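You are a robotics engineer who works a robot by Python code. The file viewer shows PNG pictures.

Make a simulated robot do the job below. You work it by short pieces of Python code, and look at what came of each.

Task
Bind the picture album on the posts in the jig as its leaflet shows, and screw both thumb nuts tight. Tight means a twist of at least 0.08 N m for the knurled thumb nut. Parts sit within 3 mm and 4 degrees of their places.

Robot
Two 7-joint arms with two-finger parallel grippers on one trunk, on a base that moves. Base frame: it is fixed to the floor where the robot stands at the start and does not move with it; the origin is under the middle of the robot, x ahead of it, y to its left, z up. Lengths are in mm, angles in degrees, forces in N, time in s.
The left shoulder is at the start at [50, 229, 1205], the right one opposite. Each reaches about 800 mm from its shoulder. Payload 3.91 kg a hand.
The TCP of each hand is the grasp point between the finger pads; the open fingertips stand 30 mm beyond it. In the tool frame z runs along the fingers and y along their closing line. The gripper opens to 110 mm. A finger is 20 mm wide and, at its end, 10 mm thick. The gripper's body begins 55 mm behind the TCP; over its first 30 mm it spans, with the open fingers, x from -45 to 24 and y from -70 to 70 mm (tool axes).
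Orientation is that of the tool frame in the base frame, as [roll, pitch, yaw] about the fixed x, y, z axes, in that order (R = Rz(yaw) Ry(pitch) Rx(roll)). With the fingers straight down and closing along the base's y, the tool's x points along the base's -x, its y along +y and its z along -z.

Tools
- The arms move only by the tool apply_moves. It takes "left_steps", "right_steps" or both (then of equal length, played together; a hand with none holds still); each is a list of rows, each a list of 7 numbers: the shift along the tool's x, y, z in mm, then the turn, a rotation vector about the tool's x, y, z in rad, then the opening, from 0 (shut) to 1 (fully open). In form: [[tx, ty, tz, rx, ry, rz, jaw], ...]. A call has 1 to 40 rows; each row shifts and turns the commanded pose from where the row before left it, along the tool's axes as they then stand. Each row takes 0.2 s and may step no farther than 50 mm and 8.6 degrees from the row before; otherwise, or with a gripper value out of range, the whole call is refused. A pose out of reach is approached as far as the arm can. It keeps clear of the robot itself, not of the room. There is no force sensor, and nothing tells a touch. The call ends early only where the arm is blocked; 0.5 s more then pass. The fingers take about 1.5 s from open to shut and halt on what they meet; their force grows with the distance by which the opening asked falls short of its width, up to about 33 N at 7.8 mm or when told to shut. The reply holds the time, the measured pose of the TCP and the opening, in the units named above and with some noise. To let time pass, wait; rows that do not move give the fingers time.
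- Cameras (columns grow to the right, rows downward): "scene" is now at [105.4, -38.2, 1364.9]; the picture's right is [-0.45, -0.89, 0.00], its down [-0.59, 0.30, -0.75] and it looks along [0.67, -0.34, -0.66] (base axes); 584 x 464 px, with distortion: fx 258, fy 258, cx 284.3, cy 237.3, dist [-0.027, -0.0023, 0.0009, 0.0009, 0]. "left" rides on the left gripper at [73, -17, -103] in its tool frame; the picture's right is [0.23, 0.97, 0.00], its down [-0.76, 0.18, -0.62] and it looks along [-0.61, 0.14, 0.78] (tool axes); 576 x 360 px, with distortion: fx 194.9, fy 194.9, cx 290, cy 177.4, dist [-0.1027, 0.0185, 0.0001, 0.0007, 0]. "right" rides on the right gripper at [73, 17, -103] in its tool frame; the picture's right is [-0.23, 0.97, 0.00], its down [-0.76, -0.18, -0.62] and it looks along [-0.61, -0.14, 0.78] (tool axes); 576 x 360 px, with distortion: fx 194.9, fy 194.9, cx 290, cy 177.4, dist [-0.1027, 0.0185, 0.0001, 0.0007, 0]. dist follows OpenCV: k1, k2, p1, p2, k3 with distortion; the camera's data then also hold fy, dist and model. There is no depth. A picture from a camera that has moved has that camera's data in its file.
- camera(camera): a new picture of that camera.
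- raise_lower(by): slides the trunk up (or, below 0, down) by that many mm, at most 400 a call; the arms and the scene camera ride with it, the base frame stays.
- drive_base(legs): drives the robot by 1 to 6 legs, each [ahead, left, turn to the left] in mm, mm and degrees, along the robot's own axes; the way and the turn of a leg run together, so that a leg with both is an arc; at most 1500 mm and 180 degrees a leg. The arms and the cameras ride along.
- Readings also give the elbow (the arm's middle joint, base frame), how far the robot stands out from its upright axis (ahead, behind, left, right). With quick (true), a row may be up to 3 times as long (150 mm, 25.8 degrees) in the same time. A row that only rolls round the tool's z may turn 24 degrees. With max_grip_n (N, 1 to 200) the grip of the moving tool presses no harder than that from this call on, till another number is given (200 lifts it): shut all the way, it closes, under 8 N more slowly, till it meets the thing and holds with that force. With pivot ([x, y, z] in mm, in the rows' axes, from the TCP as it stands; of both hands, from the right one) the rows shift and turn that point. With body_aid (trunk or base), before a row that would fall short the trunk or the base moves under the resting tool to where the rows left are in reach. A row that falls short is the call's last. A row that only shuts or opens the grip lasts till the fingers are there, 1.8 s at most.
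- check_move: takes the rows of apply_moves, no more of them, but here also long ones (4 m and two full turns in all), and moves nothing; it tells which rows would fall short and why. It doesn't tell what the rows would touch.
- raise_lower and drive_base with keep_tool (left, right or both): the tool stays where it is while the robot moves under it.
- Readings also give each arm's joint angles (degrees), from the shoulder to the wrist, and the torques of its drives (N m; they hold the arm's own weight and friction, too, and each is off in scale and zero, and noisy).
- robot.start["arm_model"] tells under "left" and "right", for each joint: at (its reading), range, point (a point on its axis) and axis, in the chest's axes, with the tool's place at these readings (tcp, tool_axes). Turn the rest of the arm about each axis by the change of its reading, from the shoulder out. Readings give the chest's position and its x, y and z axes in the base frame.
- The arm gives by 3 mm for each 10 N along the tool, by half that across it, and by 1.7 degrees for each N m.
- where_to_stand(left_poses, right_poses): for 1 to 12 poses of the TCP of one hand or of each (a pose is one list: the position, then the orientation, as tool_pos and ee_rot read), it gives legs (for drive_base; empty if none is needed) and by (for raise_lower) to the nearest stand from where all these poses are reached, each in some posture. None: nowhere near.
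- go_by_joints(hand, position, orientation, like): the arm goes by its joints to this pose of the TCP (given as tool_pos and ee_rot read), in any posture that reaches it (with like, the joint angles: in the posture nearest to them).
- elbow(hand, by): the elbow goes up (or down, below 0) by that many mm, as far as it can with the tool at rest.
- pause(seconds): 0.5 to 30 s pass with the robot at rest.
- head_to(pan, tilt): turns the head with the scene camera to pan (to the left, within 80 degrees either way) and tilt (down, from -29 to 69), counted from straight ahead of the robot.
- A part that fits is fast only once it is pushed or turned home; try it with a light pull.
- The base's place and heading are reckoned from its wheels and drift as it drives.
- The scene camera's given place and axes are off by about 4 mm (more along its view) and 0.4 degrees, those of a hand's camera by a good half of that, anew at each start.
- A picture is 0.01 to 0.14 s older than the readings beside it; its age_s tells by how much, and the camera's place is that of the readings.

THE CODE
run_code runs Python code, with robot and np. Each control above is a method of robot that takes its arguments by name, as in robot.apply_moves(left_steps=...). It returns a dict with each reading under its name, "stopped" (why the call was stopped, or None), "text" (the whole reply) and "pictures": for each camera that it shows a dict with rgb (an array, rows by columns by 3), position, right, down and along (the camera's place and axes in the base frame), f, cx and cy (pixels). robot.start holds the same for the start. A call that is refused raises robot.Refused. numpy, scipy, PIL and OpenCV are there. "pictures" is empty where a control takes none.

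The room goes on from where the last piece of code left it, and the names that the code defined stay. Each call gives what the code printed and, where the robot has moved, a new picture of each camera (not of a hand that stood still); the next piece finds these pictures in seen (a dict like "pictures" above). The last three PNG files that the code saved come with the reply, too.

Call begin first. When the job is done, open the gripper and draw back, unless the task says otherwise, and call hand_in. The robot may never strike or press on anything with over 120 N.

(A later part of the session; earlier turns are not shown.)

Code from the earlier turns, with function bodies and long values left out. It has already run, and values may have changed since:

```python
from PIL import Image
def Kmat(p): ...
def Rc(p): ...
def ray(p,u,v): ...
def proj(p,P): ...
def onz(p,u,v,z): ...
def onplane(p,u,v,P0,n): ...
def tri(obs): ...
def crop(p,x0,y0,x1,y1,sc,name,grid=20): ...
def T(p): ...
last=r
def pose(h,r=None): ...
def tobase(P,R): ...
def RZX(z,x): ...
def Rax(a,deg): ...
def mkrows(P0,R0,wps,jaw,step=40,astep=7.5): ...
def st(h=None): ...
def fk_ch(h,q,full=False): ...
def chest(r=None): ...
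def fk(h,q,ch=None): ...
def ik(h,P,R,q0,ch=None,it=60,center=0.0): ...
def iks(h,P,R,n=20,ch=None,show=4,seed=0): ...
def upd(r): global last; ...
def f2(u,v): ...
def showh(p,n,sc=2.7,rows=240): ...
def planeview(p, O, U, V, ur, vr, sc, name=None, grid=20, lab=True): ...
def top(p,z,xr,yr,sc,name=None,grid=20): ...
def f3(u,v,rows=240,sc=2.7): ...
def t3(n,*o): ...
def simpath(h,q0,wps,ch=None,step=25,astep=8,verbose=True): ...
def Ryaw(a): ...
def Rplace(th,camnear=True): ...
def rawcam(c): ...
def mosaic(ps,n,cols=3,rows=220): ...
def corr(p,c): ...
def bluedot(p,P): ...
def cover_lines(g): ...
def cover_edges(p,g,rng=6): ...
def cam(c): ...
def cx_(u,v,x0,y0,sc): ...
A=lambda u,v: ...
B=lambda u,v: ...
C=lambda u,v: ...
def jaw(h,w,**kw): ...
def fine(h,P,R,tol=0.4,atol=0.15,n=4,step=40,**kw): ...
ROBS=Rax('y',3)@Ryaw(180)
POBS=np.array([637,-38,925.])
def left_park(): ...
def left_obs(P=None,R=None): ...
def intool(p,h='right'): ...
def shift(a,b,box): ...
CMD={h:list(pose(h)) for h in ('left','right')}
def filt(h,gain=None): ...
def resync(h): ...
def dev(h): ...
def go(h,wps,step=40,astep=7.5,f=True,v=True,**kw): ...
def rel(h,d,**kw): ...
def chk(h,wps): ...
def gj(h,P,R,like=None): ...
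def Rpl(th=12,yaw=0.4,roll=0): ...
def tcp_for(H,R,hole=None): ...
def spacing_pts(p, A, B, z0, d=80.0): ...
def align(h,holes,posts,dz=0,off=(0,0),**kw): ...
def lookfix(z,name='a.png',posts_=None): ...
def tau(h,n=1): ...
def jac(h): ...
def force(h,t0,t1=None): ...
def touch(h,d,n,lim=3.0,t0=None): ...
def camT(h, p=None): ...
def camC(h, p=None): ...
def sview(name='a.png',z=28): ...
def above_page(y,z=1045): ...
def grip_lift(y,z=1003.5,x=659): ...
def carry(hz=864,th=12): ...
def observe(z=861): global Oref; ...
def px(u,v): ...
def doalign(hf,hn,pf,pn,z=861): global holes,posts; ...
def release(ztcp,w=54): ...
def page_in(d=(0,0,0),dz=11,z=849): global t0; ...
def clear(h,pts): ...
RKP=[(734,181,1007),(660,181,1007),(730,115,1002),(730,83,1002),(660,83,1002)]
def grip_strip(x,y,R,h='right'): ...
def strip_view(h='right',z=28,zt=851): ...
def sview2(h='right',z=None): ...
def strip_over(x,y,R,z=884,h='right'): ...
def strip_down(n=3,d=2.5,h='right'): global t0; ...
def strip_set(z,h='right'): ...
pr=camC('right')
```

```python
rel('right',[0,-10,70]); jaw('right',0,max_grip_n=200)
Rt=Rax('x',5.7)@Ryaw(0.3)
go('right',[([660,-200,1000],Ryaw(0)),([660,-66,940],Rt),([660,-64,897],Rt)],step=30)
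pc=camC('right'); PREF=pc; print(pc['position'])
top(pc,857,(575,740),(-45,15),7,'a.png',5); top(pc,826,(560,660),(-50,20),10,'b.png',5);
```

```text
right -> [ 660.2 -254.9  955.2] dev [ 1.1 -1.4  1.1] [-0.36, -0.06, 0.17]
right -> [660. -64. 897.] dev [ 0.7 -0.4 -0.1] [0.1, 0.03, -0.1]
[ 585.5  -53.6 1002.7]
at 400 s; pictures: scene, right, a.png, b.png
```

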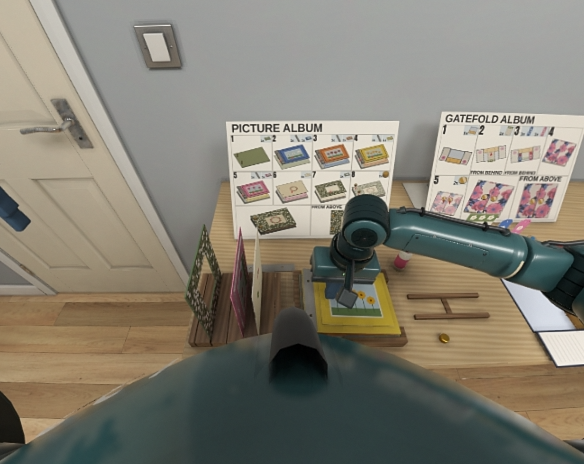

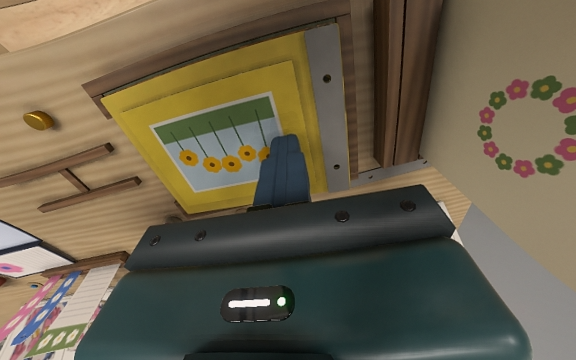

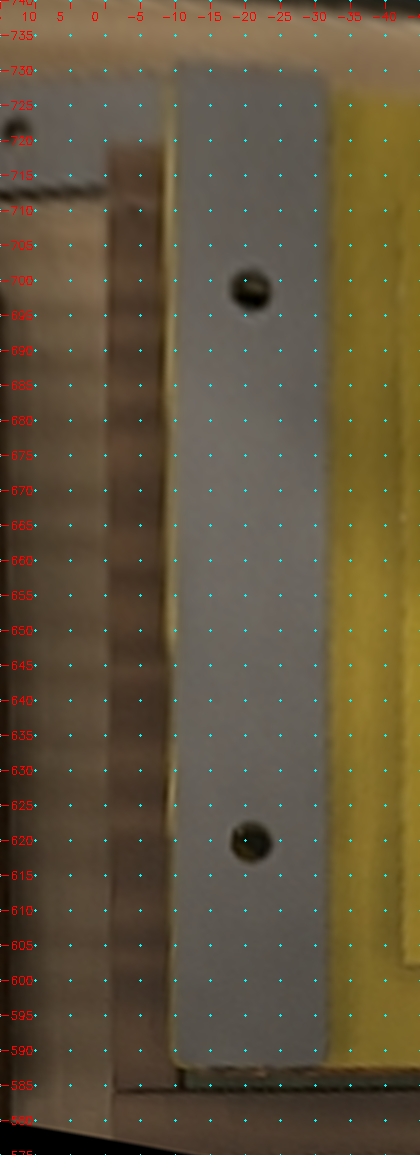

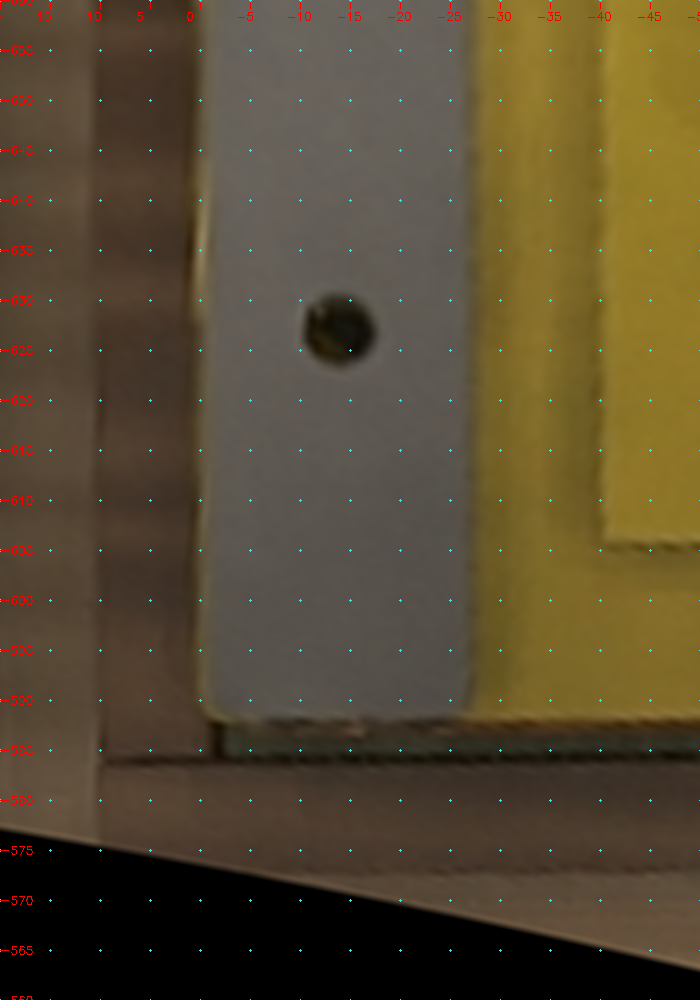

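```python
rel('right',[0,0,-9],step=4); t0=tau('right',2); hit=touch('right',[0,0,-1.2],10,lim=2.6,t0=t0)
def hv():
    pc=camC('right'); return top(pc,856,(600,720),(-35,5),6,None,5)
ims=[hv()]
if hit:
    for i in range(2):
        rel('right',[-0.15,1.5,0],f=False,v=False); F=force('right',t0); print(F); ims.append(hv())
Image.fromarray(np.hstack(ims)).save('a.png')
```

```text
right -> [660.1 -64.1 888. ] dev [ 0.8 -1.1  1.2] [0.08, 0.03, -0.08]
[660.2 -64.2 887. ] dev [0.2 0.5 0.3] F [-0.7 -0.6  1.8]
[660.2 -64.2 885.8] dev [-0.2 -0.  -0.1] F [-0.6 -0.7  1.6]
[660.2 -64.2 884.6] dev [-0.5 -0.5 -0.2] F [-0.2 -0.3  0.7]
[660.2 -64.2 883.4] dev [-0.3  1.2  0.2] F [-0.6 -0.5  1.4]
[660.2 -64.2 882.2] dev [0.4 0.1 0.5] F [-0.7 -0.5  1.7]
[660.2 -64.2 881. ] dev [0.4 0.  0. ] F [-0.5 -0.6  1.2]
[660.2 -64.2 879.8] dev [0.5 0.1 1.1] F [-1.2 -1.3  4.2]
[-0.5 -2.3  3.7]
[-0.4 -2.   3.5]
at 406 s; pictures: scene, right, a.png
```

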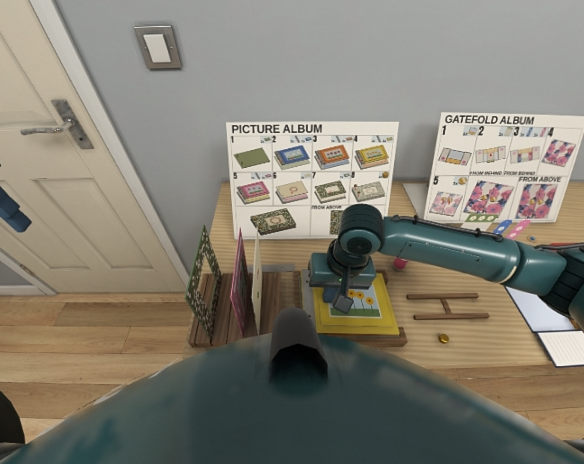

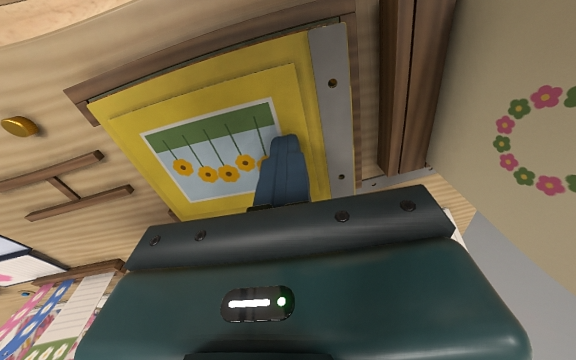

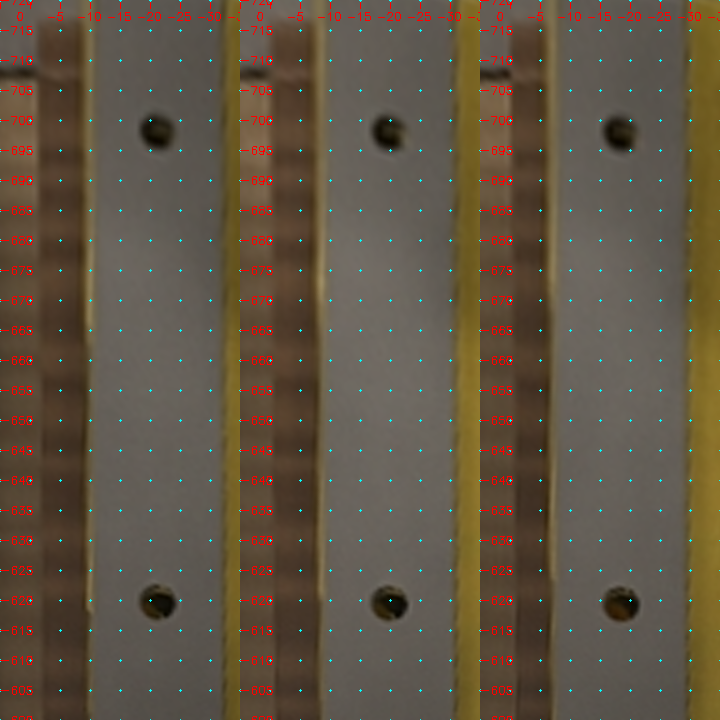

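```python
ims=[]
for i in range(4):
    rel('right',[-0.05,0.8,0],f=False,v=False); F=force('right',t0); print(F); ims.append(hv())
    if F[2]<2.0: break
Image.fromarray(np.hstack(ims)).save('a.png')
```

```text
[-0.5 -2.1  3.9]
[-0.5 -0.7  1.6]
at 407 s; pictures: scene, a.png
```

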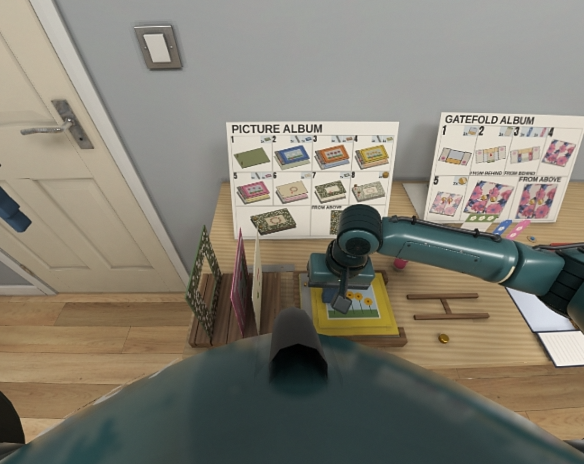

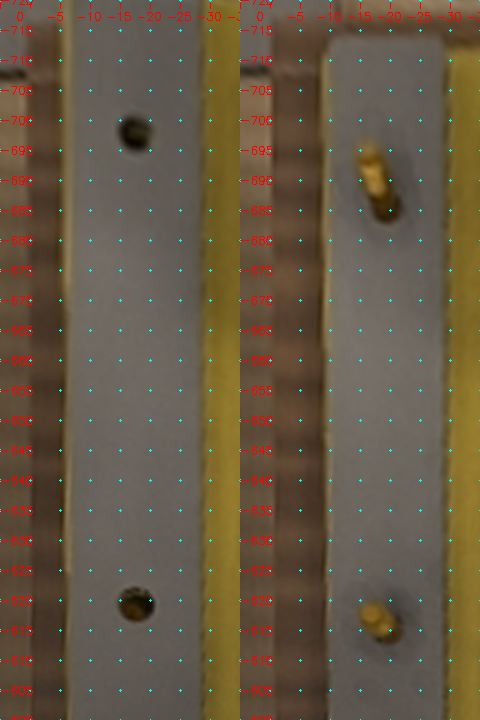

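```python
rel('right',[0,-5,50],step=15)
go('right',[([660,-220,990],Rpl(50)),([660,-250,940],Rpl(12)),([660,-245,885],Rpl(12))]); jaw('right',60)
pr=camC('right'); crop(pr,180,20,330,220,5,'b.png',10)
planeview(pr,[0,-16,0],[1,0,0],[0,0,1],(570,750),(870,810),7,'c.png',5);
```

```text
right -> [659.8 -64.6 929.8] dev [-0.5 -0.  -0.3] [0.07, -0.18, -0.17]
right -> [ 660. -245.  885.] dev [-0.9  0.3  0.7] [0.3, -0.1, 0.1]
at 412 s; pictures: scene, right, b.png, c.png
```

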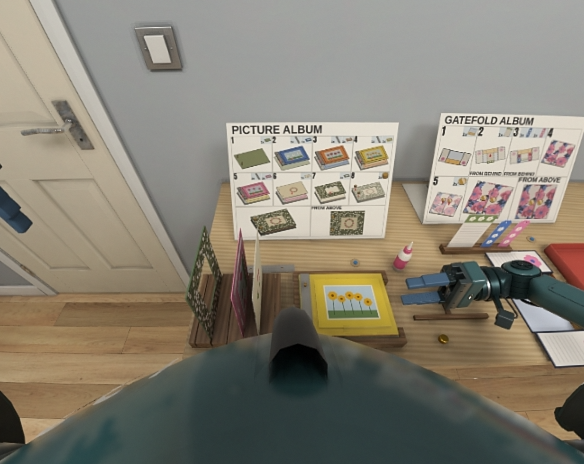

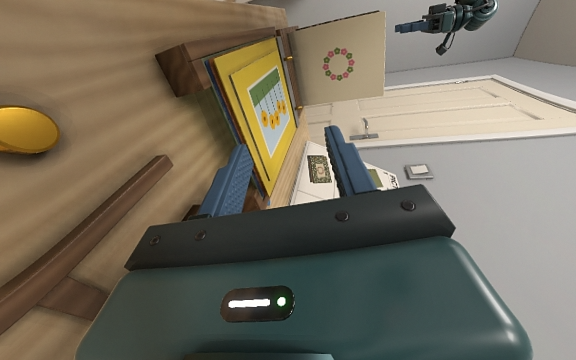

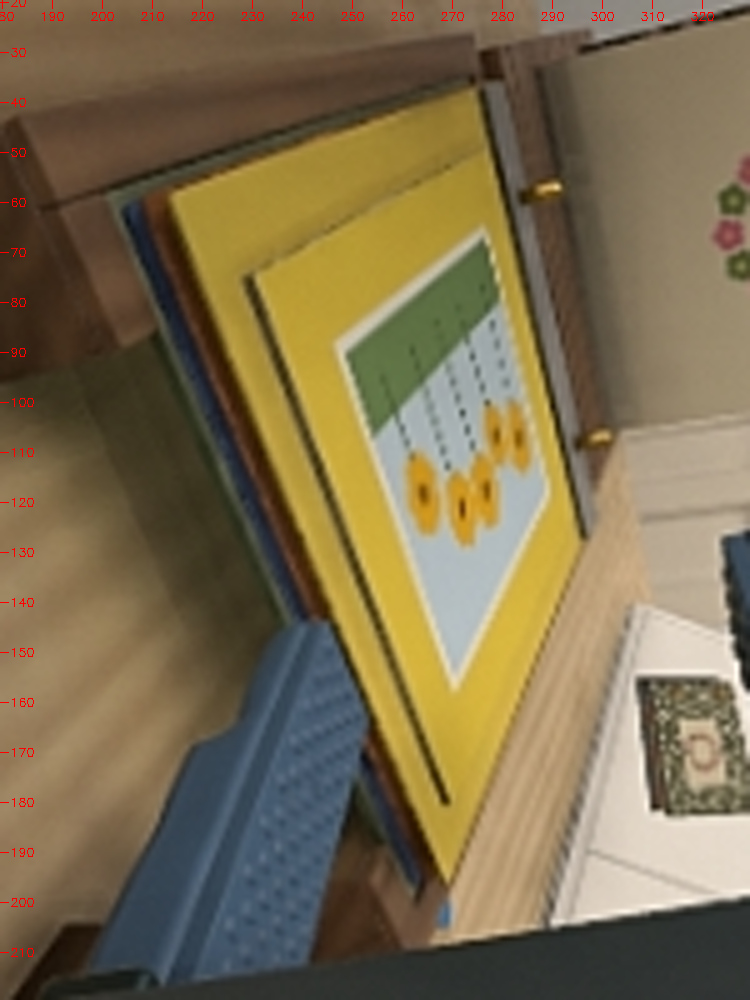

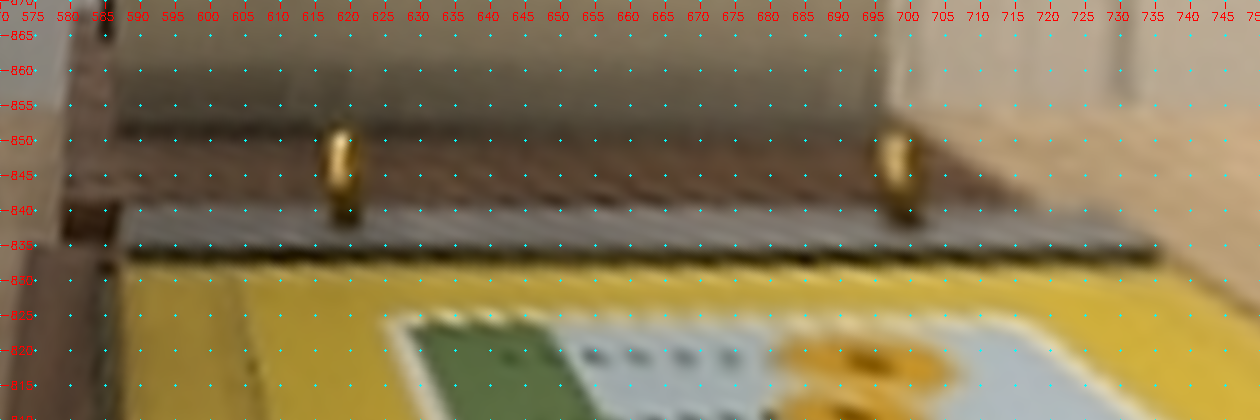

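```python
rel('right',[0,-10,70]); go('right',[([660,-200,1100],Ryaw(0))]); above_page(113.2); jaw('right',18)
grip_lift(113.2,x=659); carry(); observe()
```

```text
right -> [ 659.9 -255.   955.1] dev [0.5 0.8 0.7] [-0.15, 0.21, -0.01]
right -> [ 660. -200. 1100.] dev [ 1.4 -0.2 -0.5] [-0.2, 0.0, -0.3]
right -> [ 658.5  113.2 1045. ] dev [-0.5  0.7  0.5] [0.0, -0.2, 0.2]
right -> [ 659.   113.2 1003.5] dev [-0.3  0.7  1.3] [0.0, -0.2, 0.2]
right -> [ 659.   113.3 1023.7] dev [ 0.2  0.2 -0.8] [-0.0, 0.43, 0.07]
right -> [ 659.   113.3 1053.6] dev [-2.   0.6 -0.8] [-0.1, 0.36, 0.06]
right -> [ 658.7  113.4 1230.5] dev [-0.8 -1.1 -0.6] [-0.09, 0.31, 0.05]
width 2.9 2.5
right -> [ 660. -220.  970.] dev [ 0.6 -0.6  1.4] [0.1, 0.0, 0.3]
right -> [ 660.3 -218.   902.3] dev [-0.5 -0.3 -0.3] [-0.0, 0.1, 0.3]
left -> [637. -38. 925.] dev [ 0.6 -0.7 -1.4] [0.2, -0.1, 0.09]
at 447 s; pictures: scene, right, left, a.png
```

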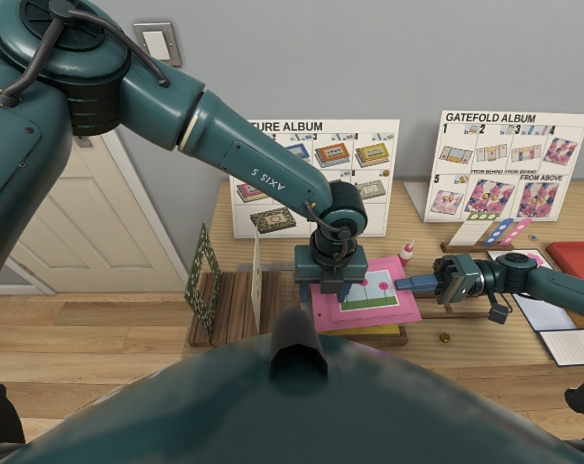

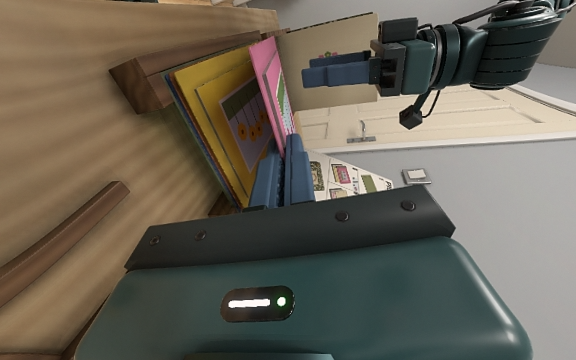

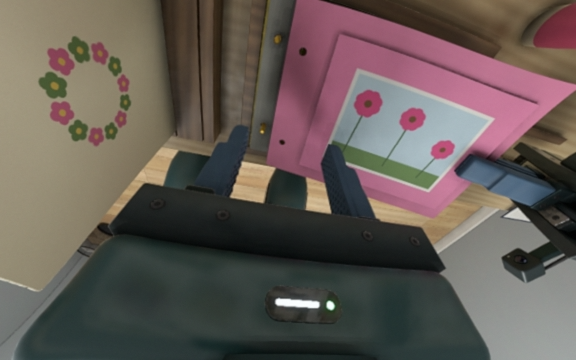

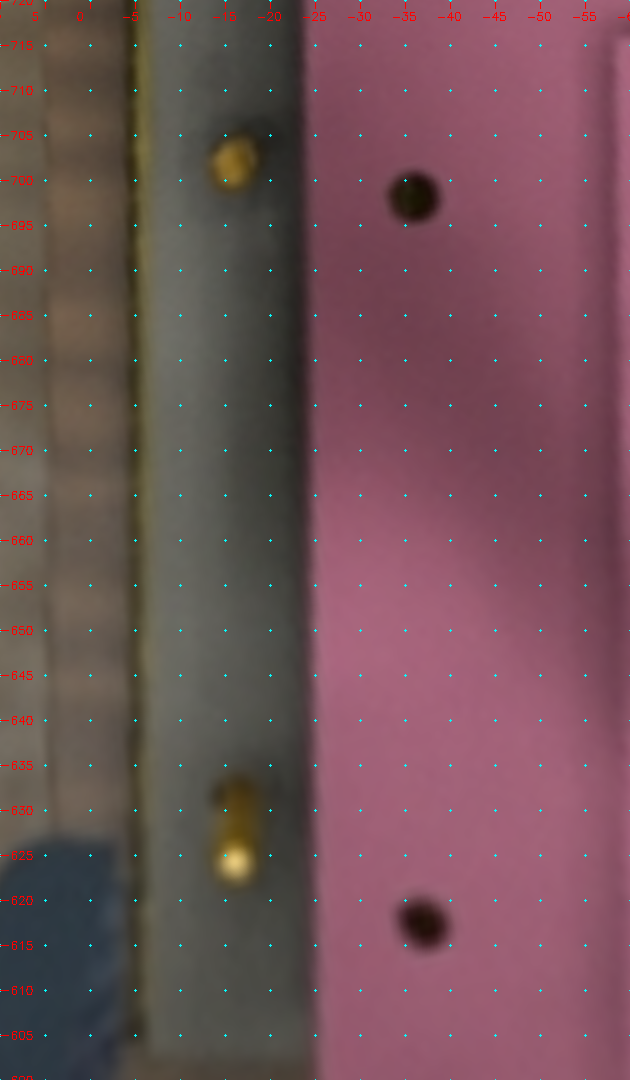

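```python
doalign((414,197),(423,924),(232,169),(235,862))
```

```text
(array([698.3, -35.9, 862.6]), array([618.3, -36.9, 862.6])) (array([700.6, -15.5, 854.5]), array([620.6, -15.8, 854.5]))
turn -0.46 shift [ 2.3 20.7  0. ]
right -> [ 661.  -197.3  902.2] dev [-0.2  1.1 -1.5] [-0.2, -0.01, 0.02]
right -> [ 661.  -197.3  897.6] dev [-0.3  0.9 -1.4] [-0.2, -0.01, 0.02]
static shift [-0.10000000149011612, 0.09000000357627869]
at 449 s; pictures: scene, right, a.png
```

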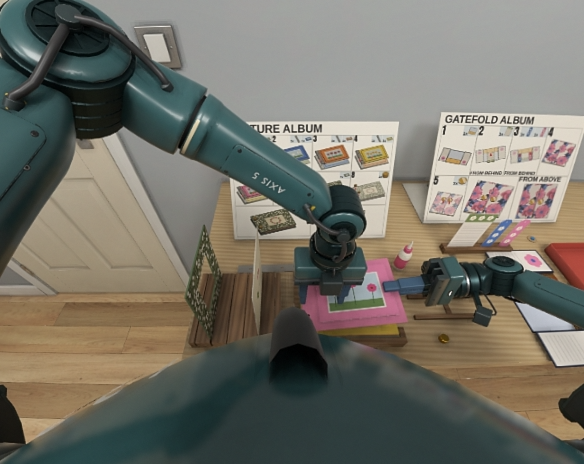

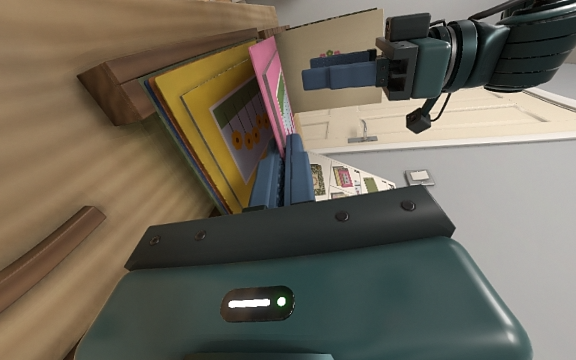

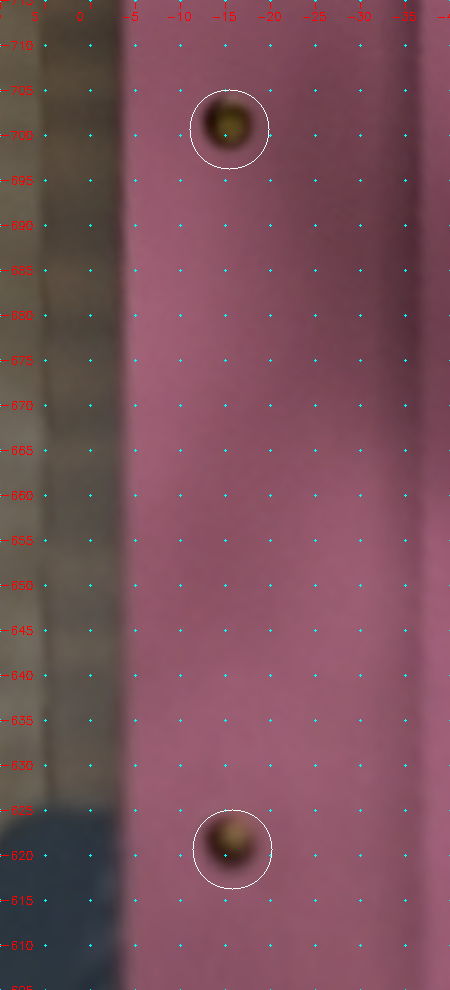

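```python
page_in((-0.5,-0.2,0),dz=10.5,z=848)
```

```text
right -> [ 660.5 -197.5  897.6] dev [ 0.2  0.9 -1.8] [-0.2, -0.01, 0.02]
static shift [-0.07000000029802322, 0.12999999523162842]
[ 660.5 -197.5  895. ] dev [ 0.5  1.2 -1.2] F [-0.3  0.3 -0.3]
[ 660.5 -197.5  892.4] dev [ 0.8 -1.1 -1. ] F [-0.4 -0.2  0.5]
[ 660.5 -197.5  889.7] dev [-0.1  0.8  0.2] F [ 0.3  0.7 -0.1]
[ 660.5 -197.5  887.1] dev [ 0.3  0.5 -0.6] F [-0.   0.4 -0.2]
static shift [-0.15000000596046448, 0.07000000029802322]
at 452 s; pictures: scene, right, c.png, a.png, b.png
```

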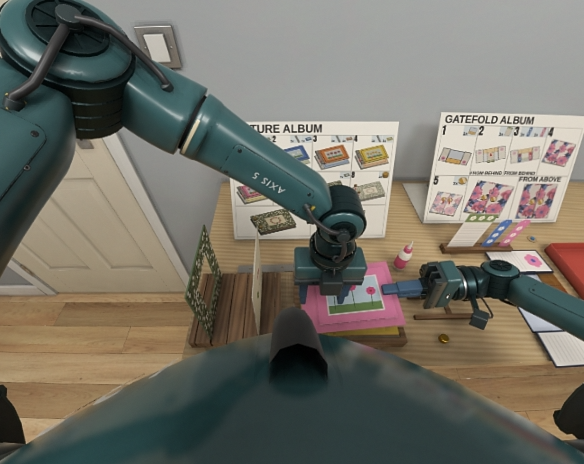

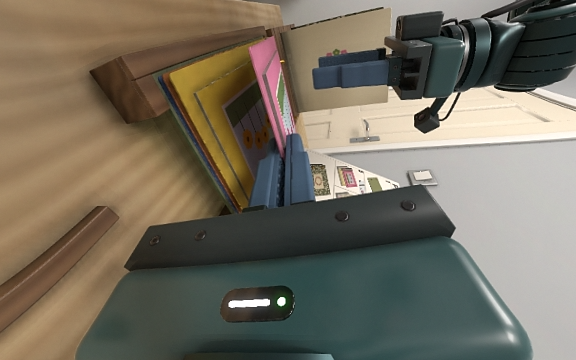

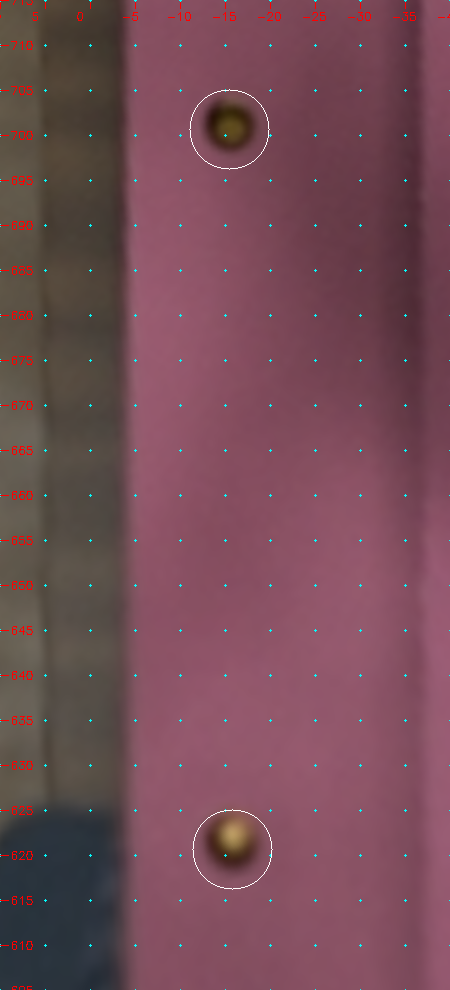

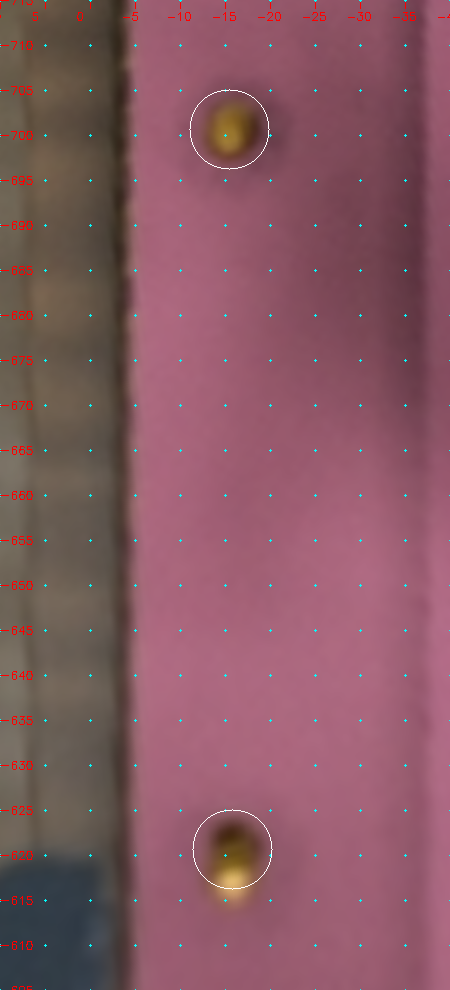

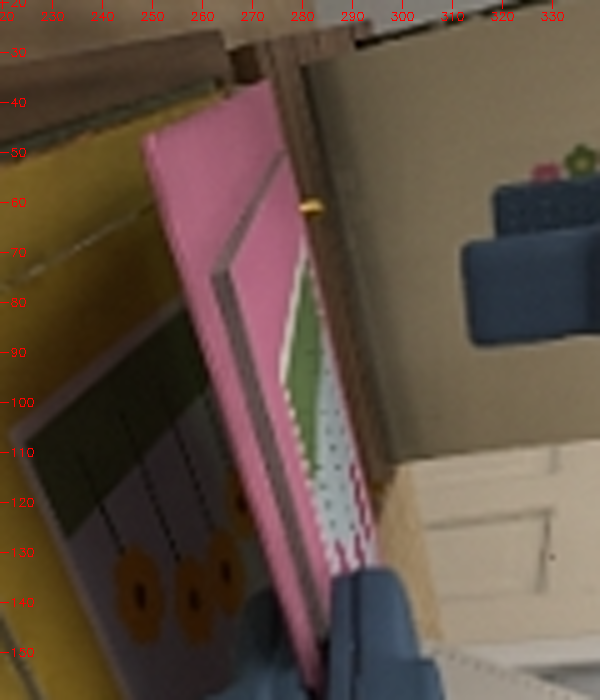

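```python
release(885.5,52)
rel('right',[0,-10,70]); jaw('right',32); left_park()
wps=[([680,-200,1020],Ryaw(0)),([760,-60,1020],Ryaw(92)),([772,15,930],Ryaw(92)),([772,22,875],Ryaw(92))]
rr=chk('right',wps); go('right',wps,step=30); st('right'); print(clear('right',RKP))
pc=camC('right'); top(pc,802.5,(720,830),(-30,170),6,'a.png',10);
```

```text
[ 660.5 -197.5  885.5] dev [ 0.1 -0.8 -1.2] F [ 0.1 -0.6  0.1]
right -> [ 660.5 -237.5  885.5] dev [-1.3  0.5  0.1] [-0.2, -0.01, 0.02]
right -> [ 660.5 -247.5  955.5] dev [ 1.3 -0.4 -0. ] [-0.2, -0.01, 0.02]
left -> [ 640.  430. 1130.] dev [-0.   1.   0.3] [-0.1, 0.1, 0.1]
every row is in reach
right -> [772.  22. 875.] dev [ 0.3  0.9 -0. ] [-0.1, -0.0, -0.0]
right P [772.3  22.9 875. ] z [0.0, -0.002, -1.0] x [0.035, -0.999, 0.002] w 31.9 q [66.9, 11.8, -83.3, 77.7, 67.5, -86.9, -26.7] elb [ 630.9 -241.7 1087.7]
[172, 202, 119, 97, 142]
at 469 s; pictures: scene, right, left, b.png, a.png
```

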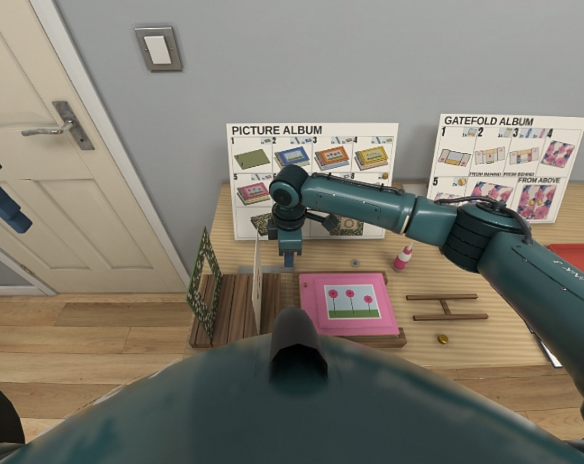

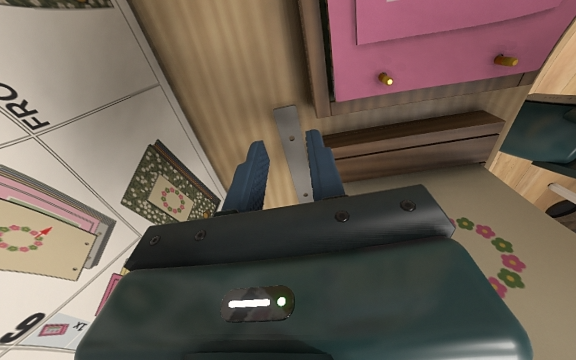

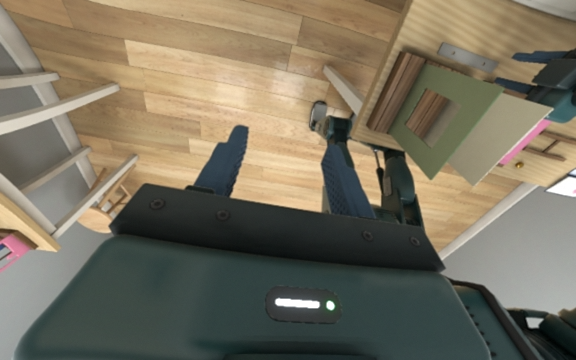

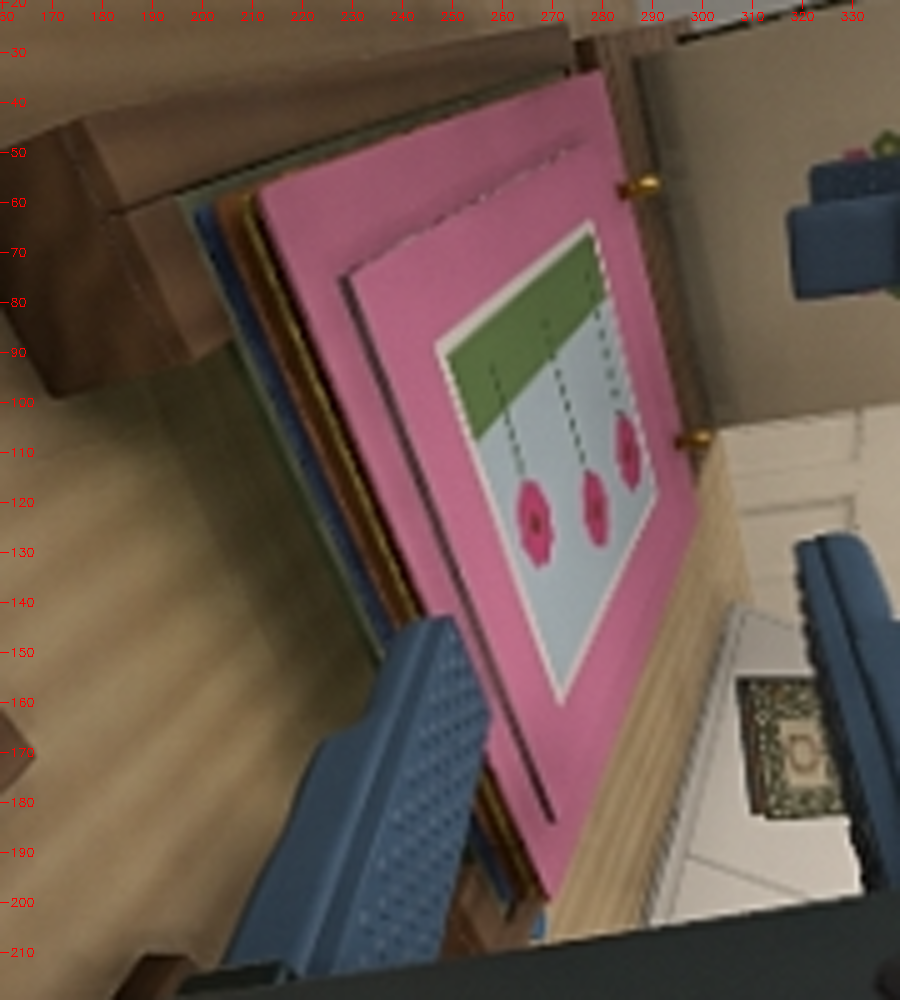

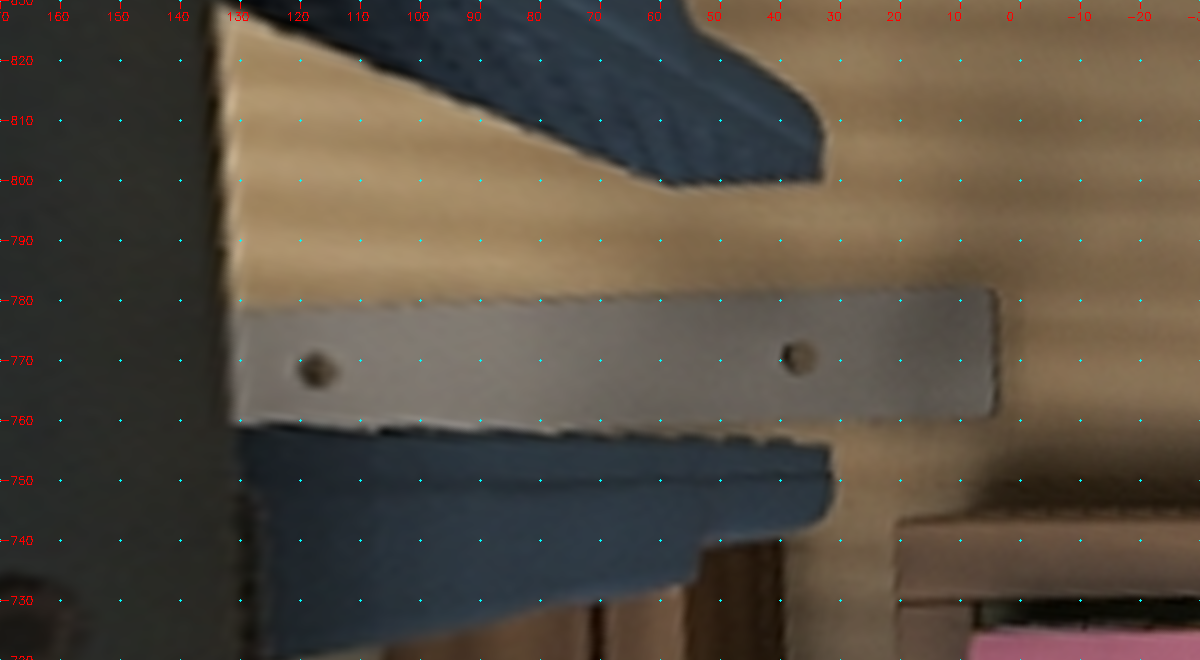

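```python
grip_strip(771.5,26,Ryaw(91.6)); zt=CMD['right'][0][2]-25
if last['right_gripper_width']>18:
    go('right',[([812,15,zt+22],Ryaw(90.5)),([815,-110,zt+22],Ryaw(90.5))],step=20)
    go('right',[([815,-110,zt+1.5],Ryaw(90.5))],step=5); jaw('right',34); rel('right',[0,0,35],step=12); rel('right',[0,51,0])
pc=camC('right'); top(pc,802.5,(760,870),(-150,40),6,'a.png',10);
```

```text
right -> [771.5  26.  848. ] dev [1.  1.1 0.2] [-0.0, 0.0, 0.0]
right -> [771.6  26.2 837. ] dev [0.6 1.  0.8] [-0.1, -0.1, 0.0]
[771.7  26.3 835.6] dev [ 1.  -1.   1.1] F [-0.4 -0.4  0.8]
[771.7  26.3 834.1] dev [ 1.   0.2 -0.1] F [-0.5 -0.2  1.1]
[771.7  26.3 832.6] dev [-0.9 -0.5  0.4] F [-0.  -0.1  0.1]
[771.7  26.3 831.1] dev [ 1.5 -0.6  0.1] F [-0.3 -0.1  0.4]
[771.7  26.3 829.6] dev [0.3 0.3 1.4] F [ 0.1 -0.2  0.2]
[771.7  26.3 828.1] dev [0.4 0.3 2.9] F [-0.9 -0.7  3.4]
right -> [771.7  26.3 829.3] dev [0.4 0.3 1.7] [0.02, -0.08, 0.0]
right -> [771.7  26.3 854.3] dev [-0.4 -0.2  0.3] [0.02, -0.08, -0.1]
width 21.3 21.3
right -> [ 815.  -110.   851.4] dev [-0.7  0.3  0.4] [0.2, 0.1, -0.1]
right -> [ 815.  -110.   830.9] dev [ 0.7 -1.   1. ] [-0.0, 0.1, -0.1]
right -> [ 815.1 -110.1  866. ] dev [ 0.4 -0.6 -1.1] [-0.0, 0.08, -0.08]
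right -> [815.2 -59.2 865.9] dev [-0.6 -0.4 -0.1] [-0.1, 0.07, -0.17]
at 484 s; pictures: scene, right, a.png
```

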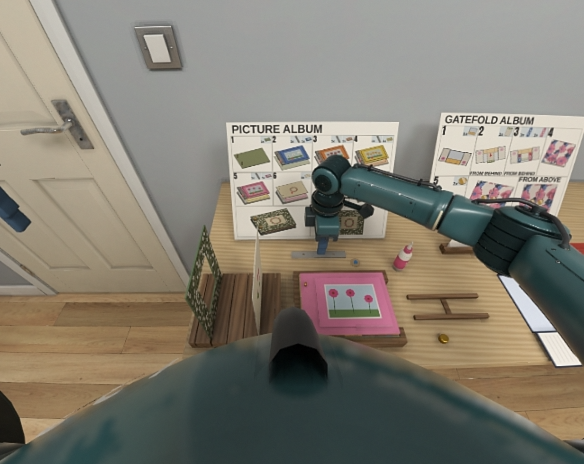

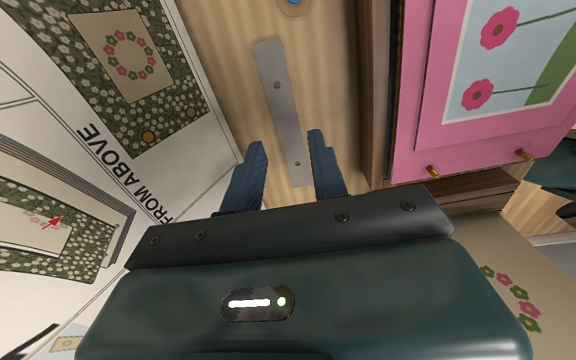

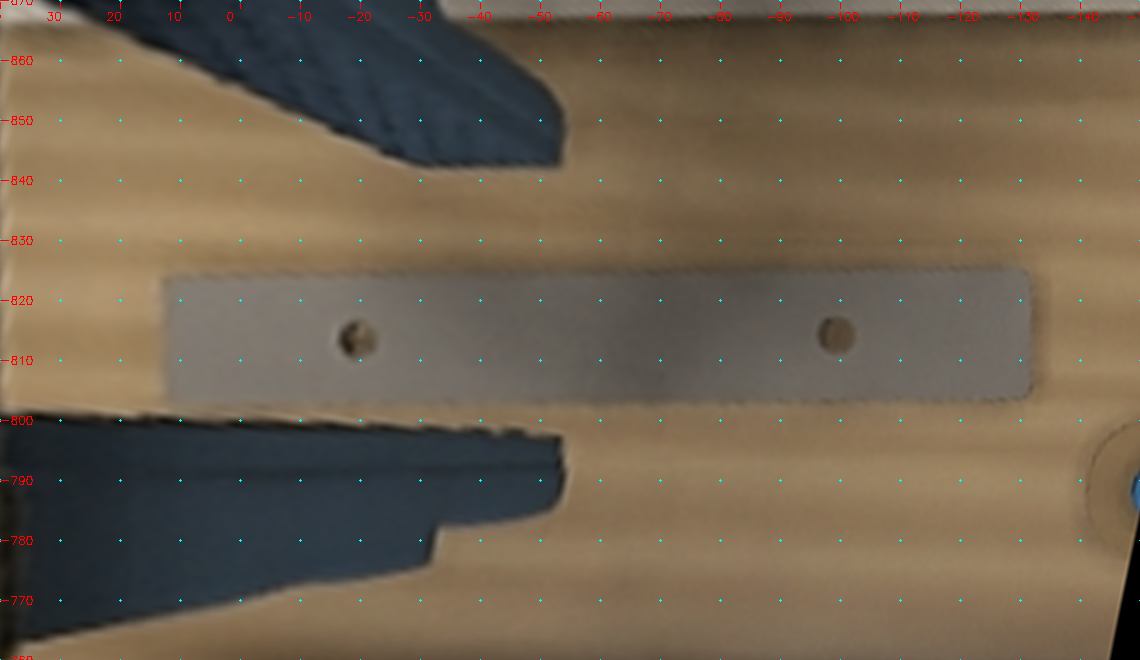

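```python
grip_strip(814.5,-59.3,Ryaw(90.5))
if last['right_gripper_width']>18:
    go('right',[([790,-70,950],Ryaw(90.5)),([700,-80,950],Ryaw(20)),([660,-50,930],Ryaw(0.3)),([660,-35,890],Ryaw(0.3))],step=30); strip_view()
```

```text
right -> [814.5 -59.3 848. ] dev [-0.7 -0.2 -0.4] [-0.0, 0.2, -0.2]
right -> [814.4 -59.3 836.9] dev [ 1.1 -0.5 -0.6] [-0.0, 0.17, -0.07]
[814.6 -59.4 835.3] dev [ 0.3 -0.5 -0.3] F [-0.4 -0.2  0.3]
[814.6 -59.4 833.8] dev [ 0.5 -0.1  1.5] F [ 0.1 -0.1 -0.1]
[814.6 -59.4 832.3] dev [1.6 1.6 1.1] F [-0.2 -0.3  1.1]
[814.6 -59.4 830.8] dev [-0.1  0.5 -0.9] F [-0.2 -0.1  0.3]
[814.6 -59.4 829.3] dev [ 0.5  0.  -0. ] F [ 0.1 -0.2  0.3]
[814.6 -59.4 827.8] dev [ 0.4 -0.   1.5] F [-1.1 -1.1  4.7]
right -> [814.6 -59.4 829. ] dev [ 0.4 -0.   0.3] [-0.0, 0.04, -0.06]
right -> [814.6 -59.4 854. ] dev [ 0.1 -0.2 -0.6] [-0.0, 0.04, 0.24]
width 21.3 20.9
right -> [660. -35. 890.] dev [ 0.3  0.2 -0.6] [-0.2, -0.0, 0.4]
at 496 s; pictures: scene, right, b.png, a.png
```

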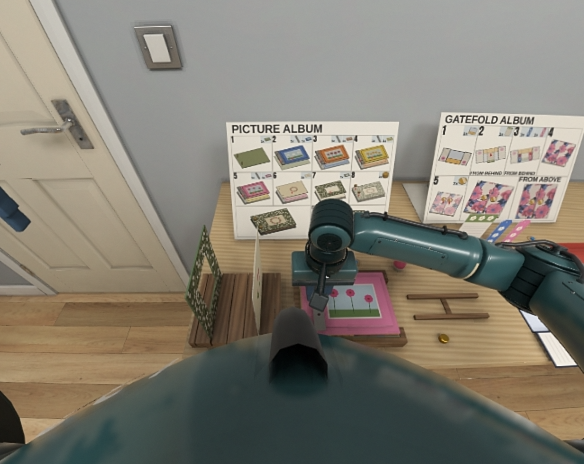

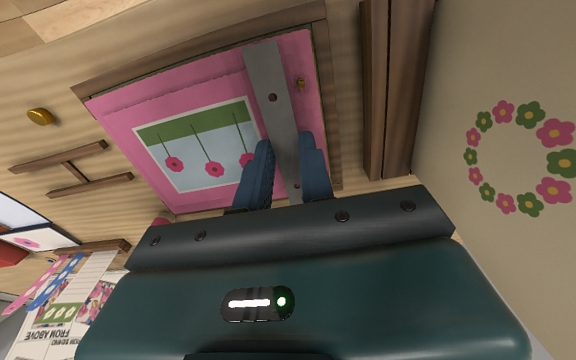

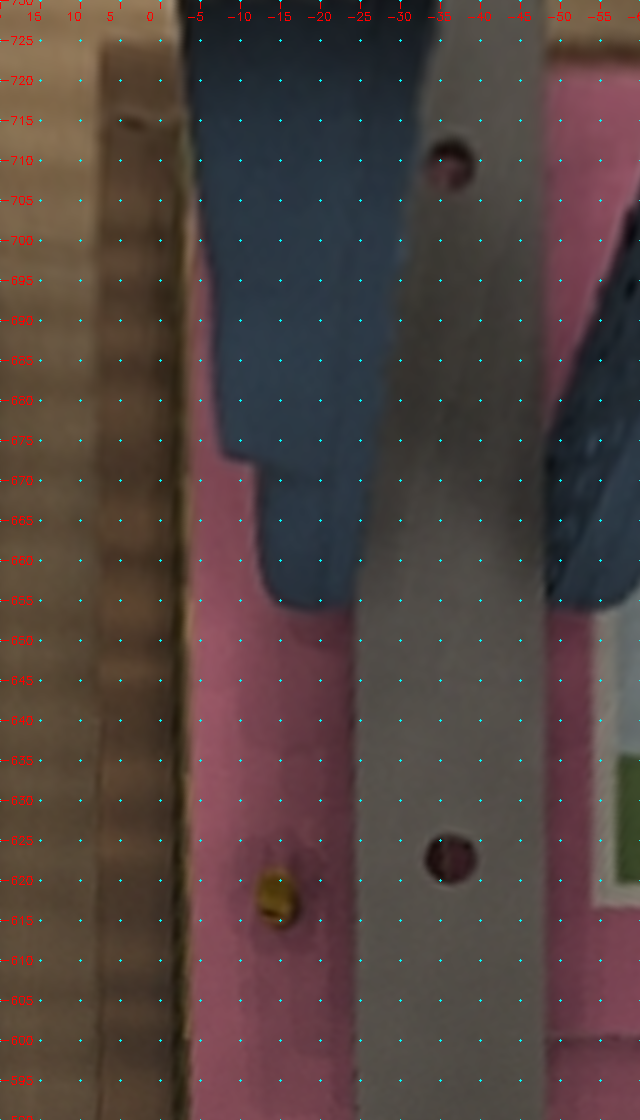

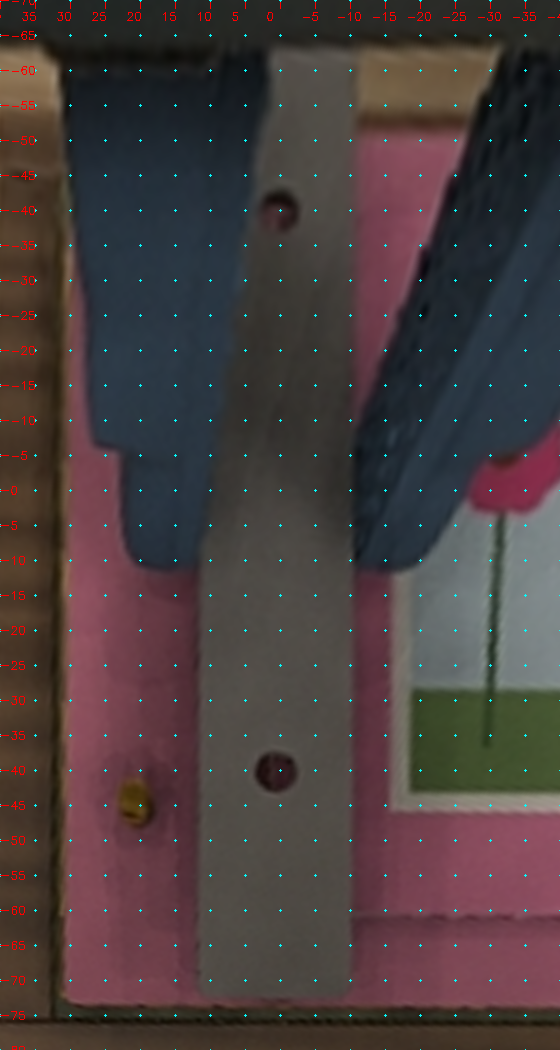

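```python
strip_over(659.4,-15.4,Ryaw(0.3),884.5); strip_down(3,2.3)
```

```text
right -> [659.4 -15.4 889.9] dev [ 0.5 -0.4 -0. ] [-0.1, 0.1, -0.2]
right -> [659.4 -15.4 884.5] dev [ 1.3 -0.1 -0.3] [-0.1, 0.1, -0.2]
[659.4 -15.4 882.2] dev [ 0.5 -0.1 -0.3] F [-0.3 -0.4  1.4]
[659.4 -15.4 879.9] dev [-0.2  0.  -0.4] F [-0.2  0.1  1.4]
[659.4 -15.4 877.6] dev [ 0.3  0.2 -0.9] F [-0.3 -0.3  0.9]
at 500 s; pictures: scene, right, a.png
```

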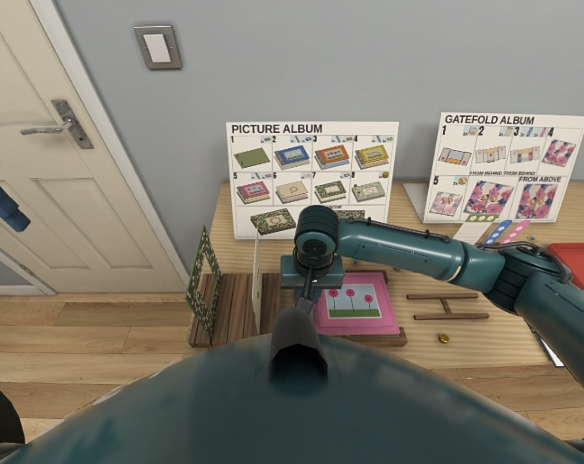

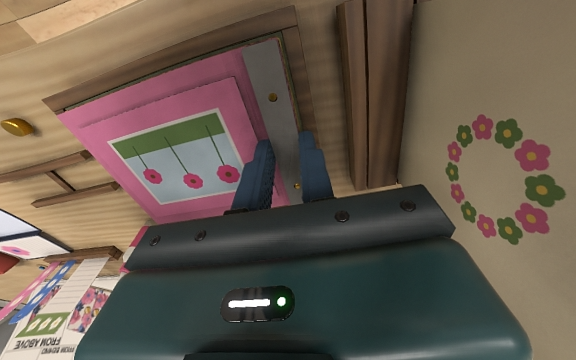

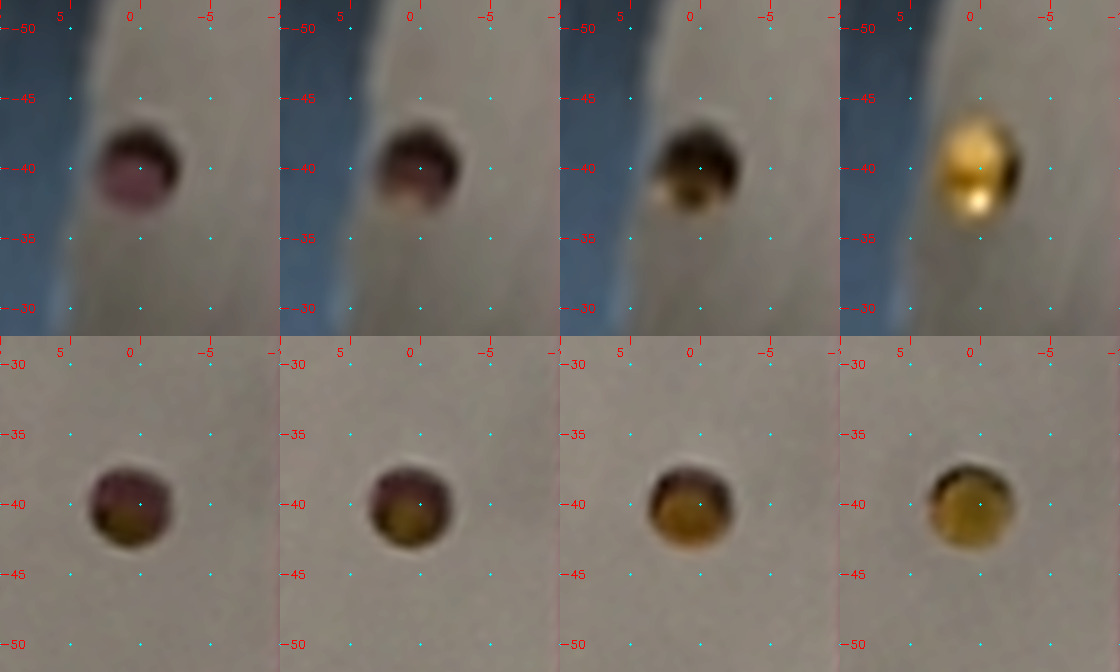

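```python
rel('right',[-0.3,0,-3.2],f=False,step=2); jaw('right',29); upd(robot.pause(seconds=0.5)); print(last['right_gripper_width'])
a=sview2(); rel('right',[0,0,12],step=4); b=sview2(); rel('right',[-10,-8,35],step=15)
pc=camC('right'); top(pc,842,(570,750),(-120,30),5,'b.png',10); Image.fromarray(np.hstack([a,b])).save('a.png')
```

```text
right -> [659.1 -15.4 874.4] dev [-0.1 -0.3 -0.4] [-0.1, 0.1, -0.2]
29.1
right -> [659.1 -15.4 886.4] dev [ 0.6 -0.4  1.2] [-0.0, 0.1, -0.2]
right -> [649.2 -23.5 921.6] dev [ 1.  -1.3 -1.2] [-0.0, 0.08, -0.17]
at 504 s; pictures: scene, right, b.png, a.png
```

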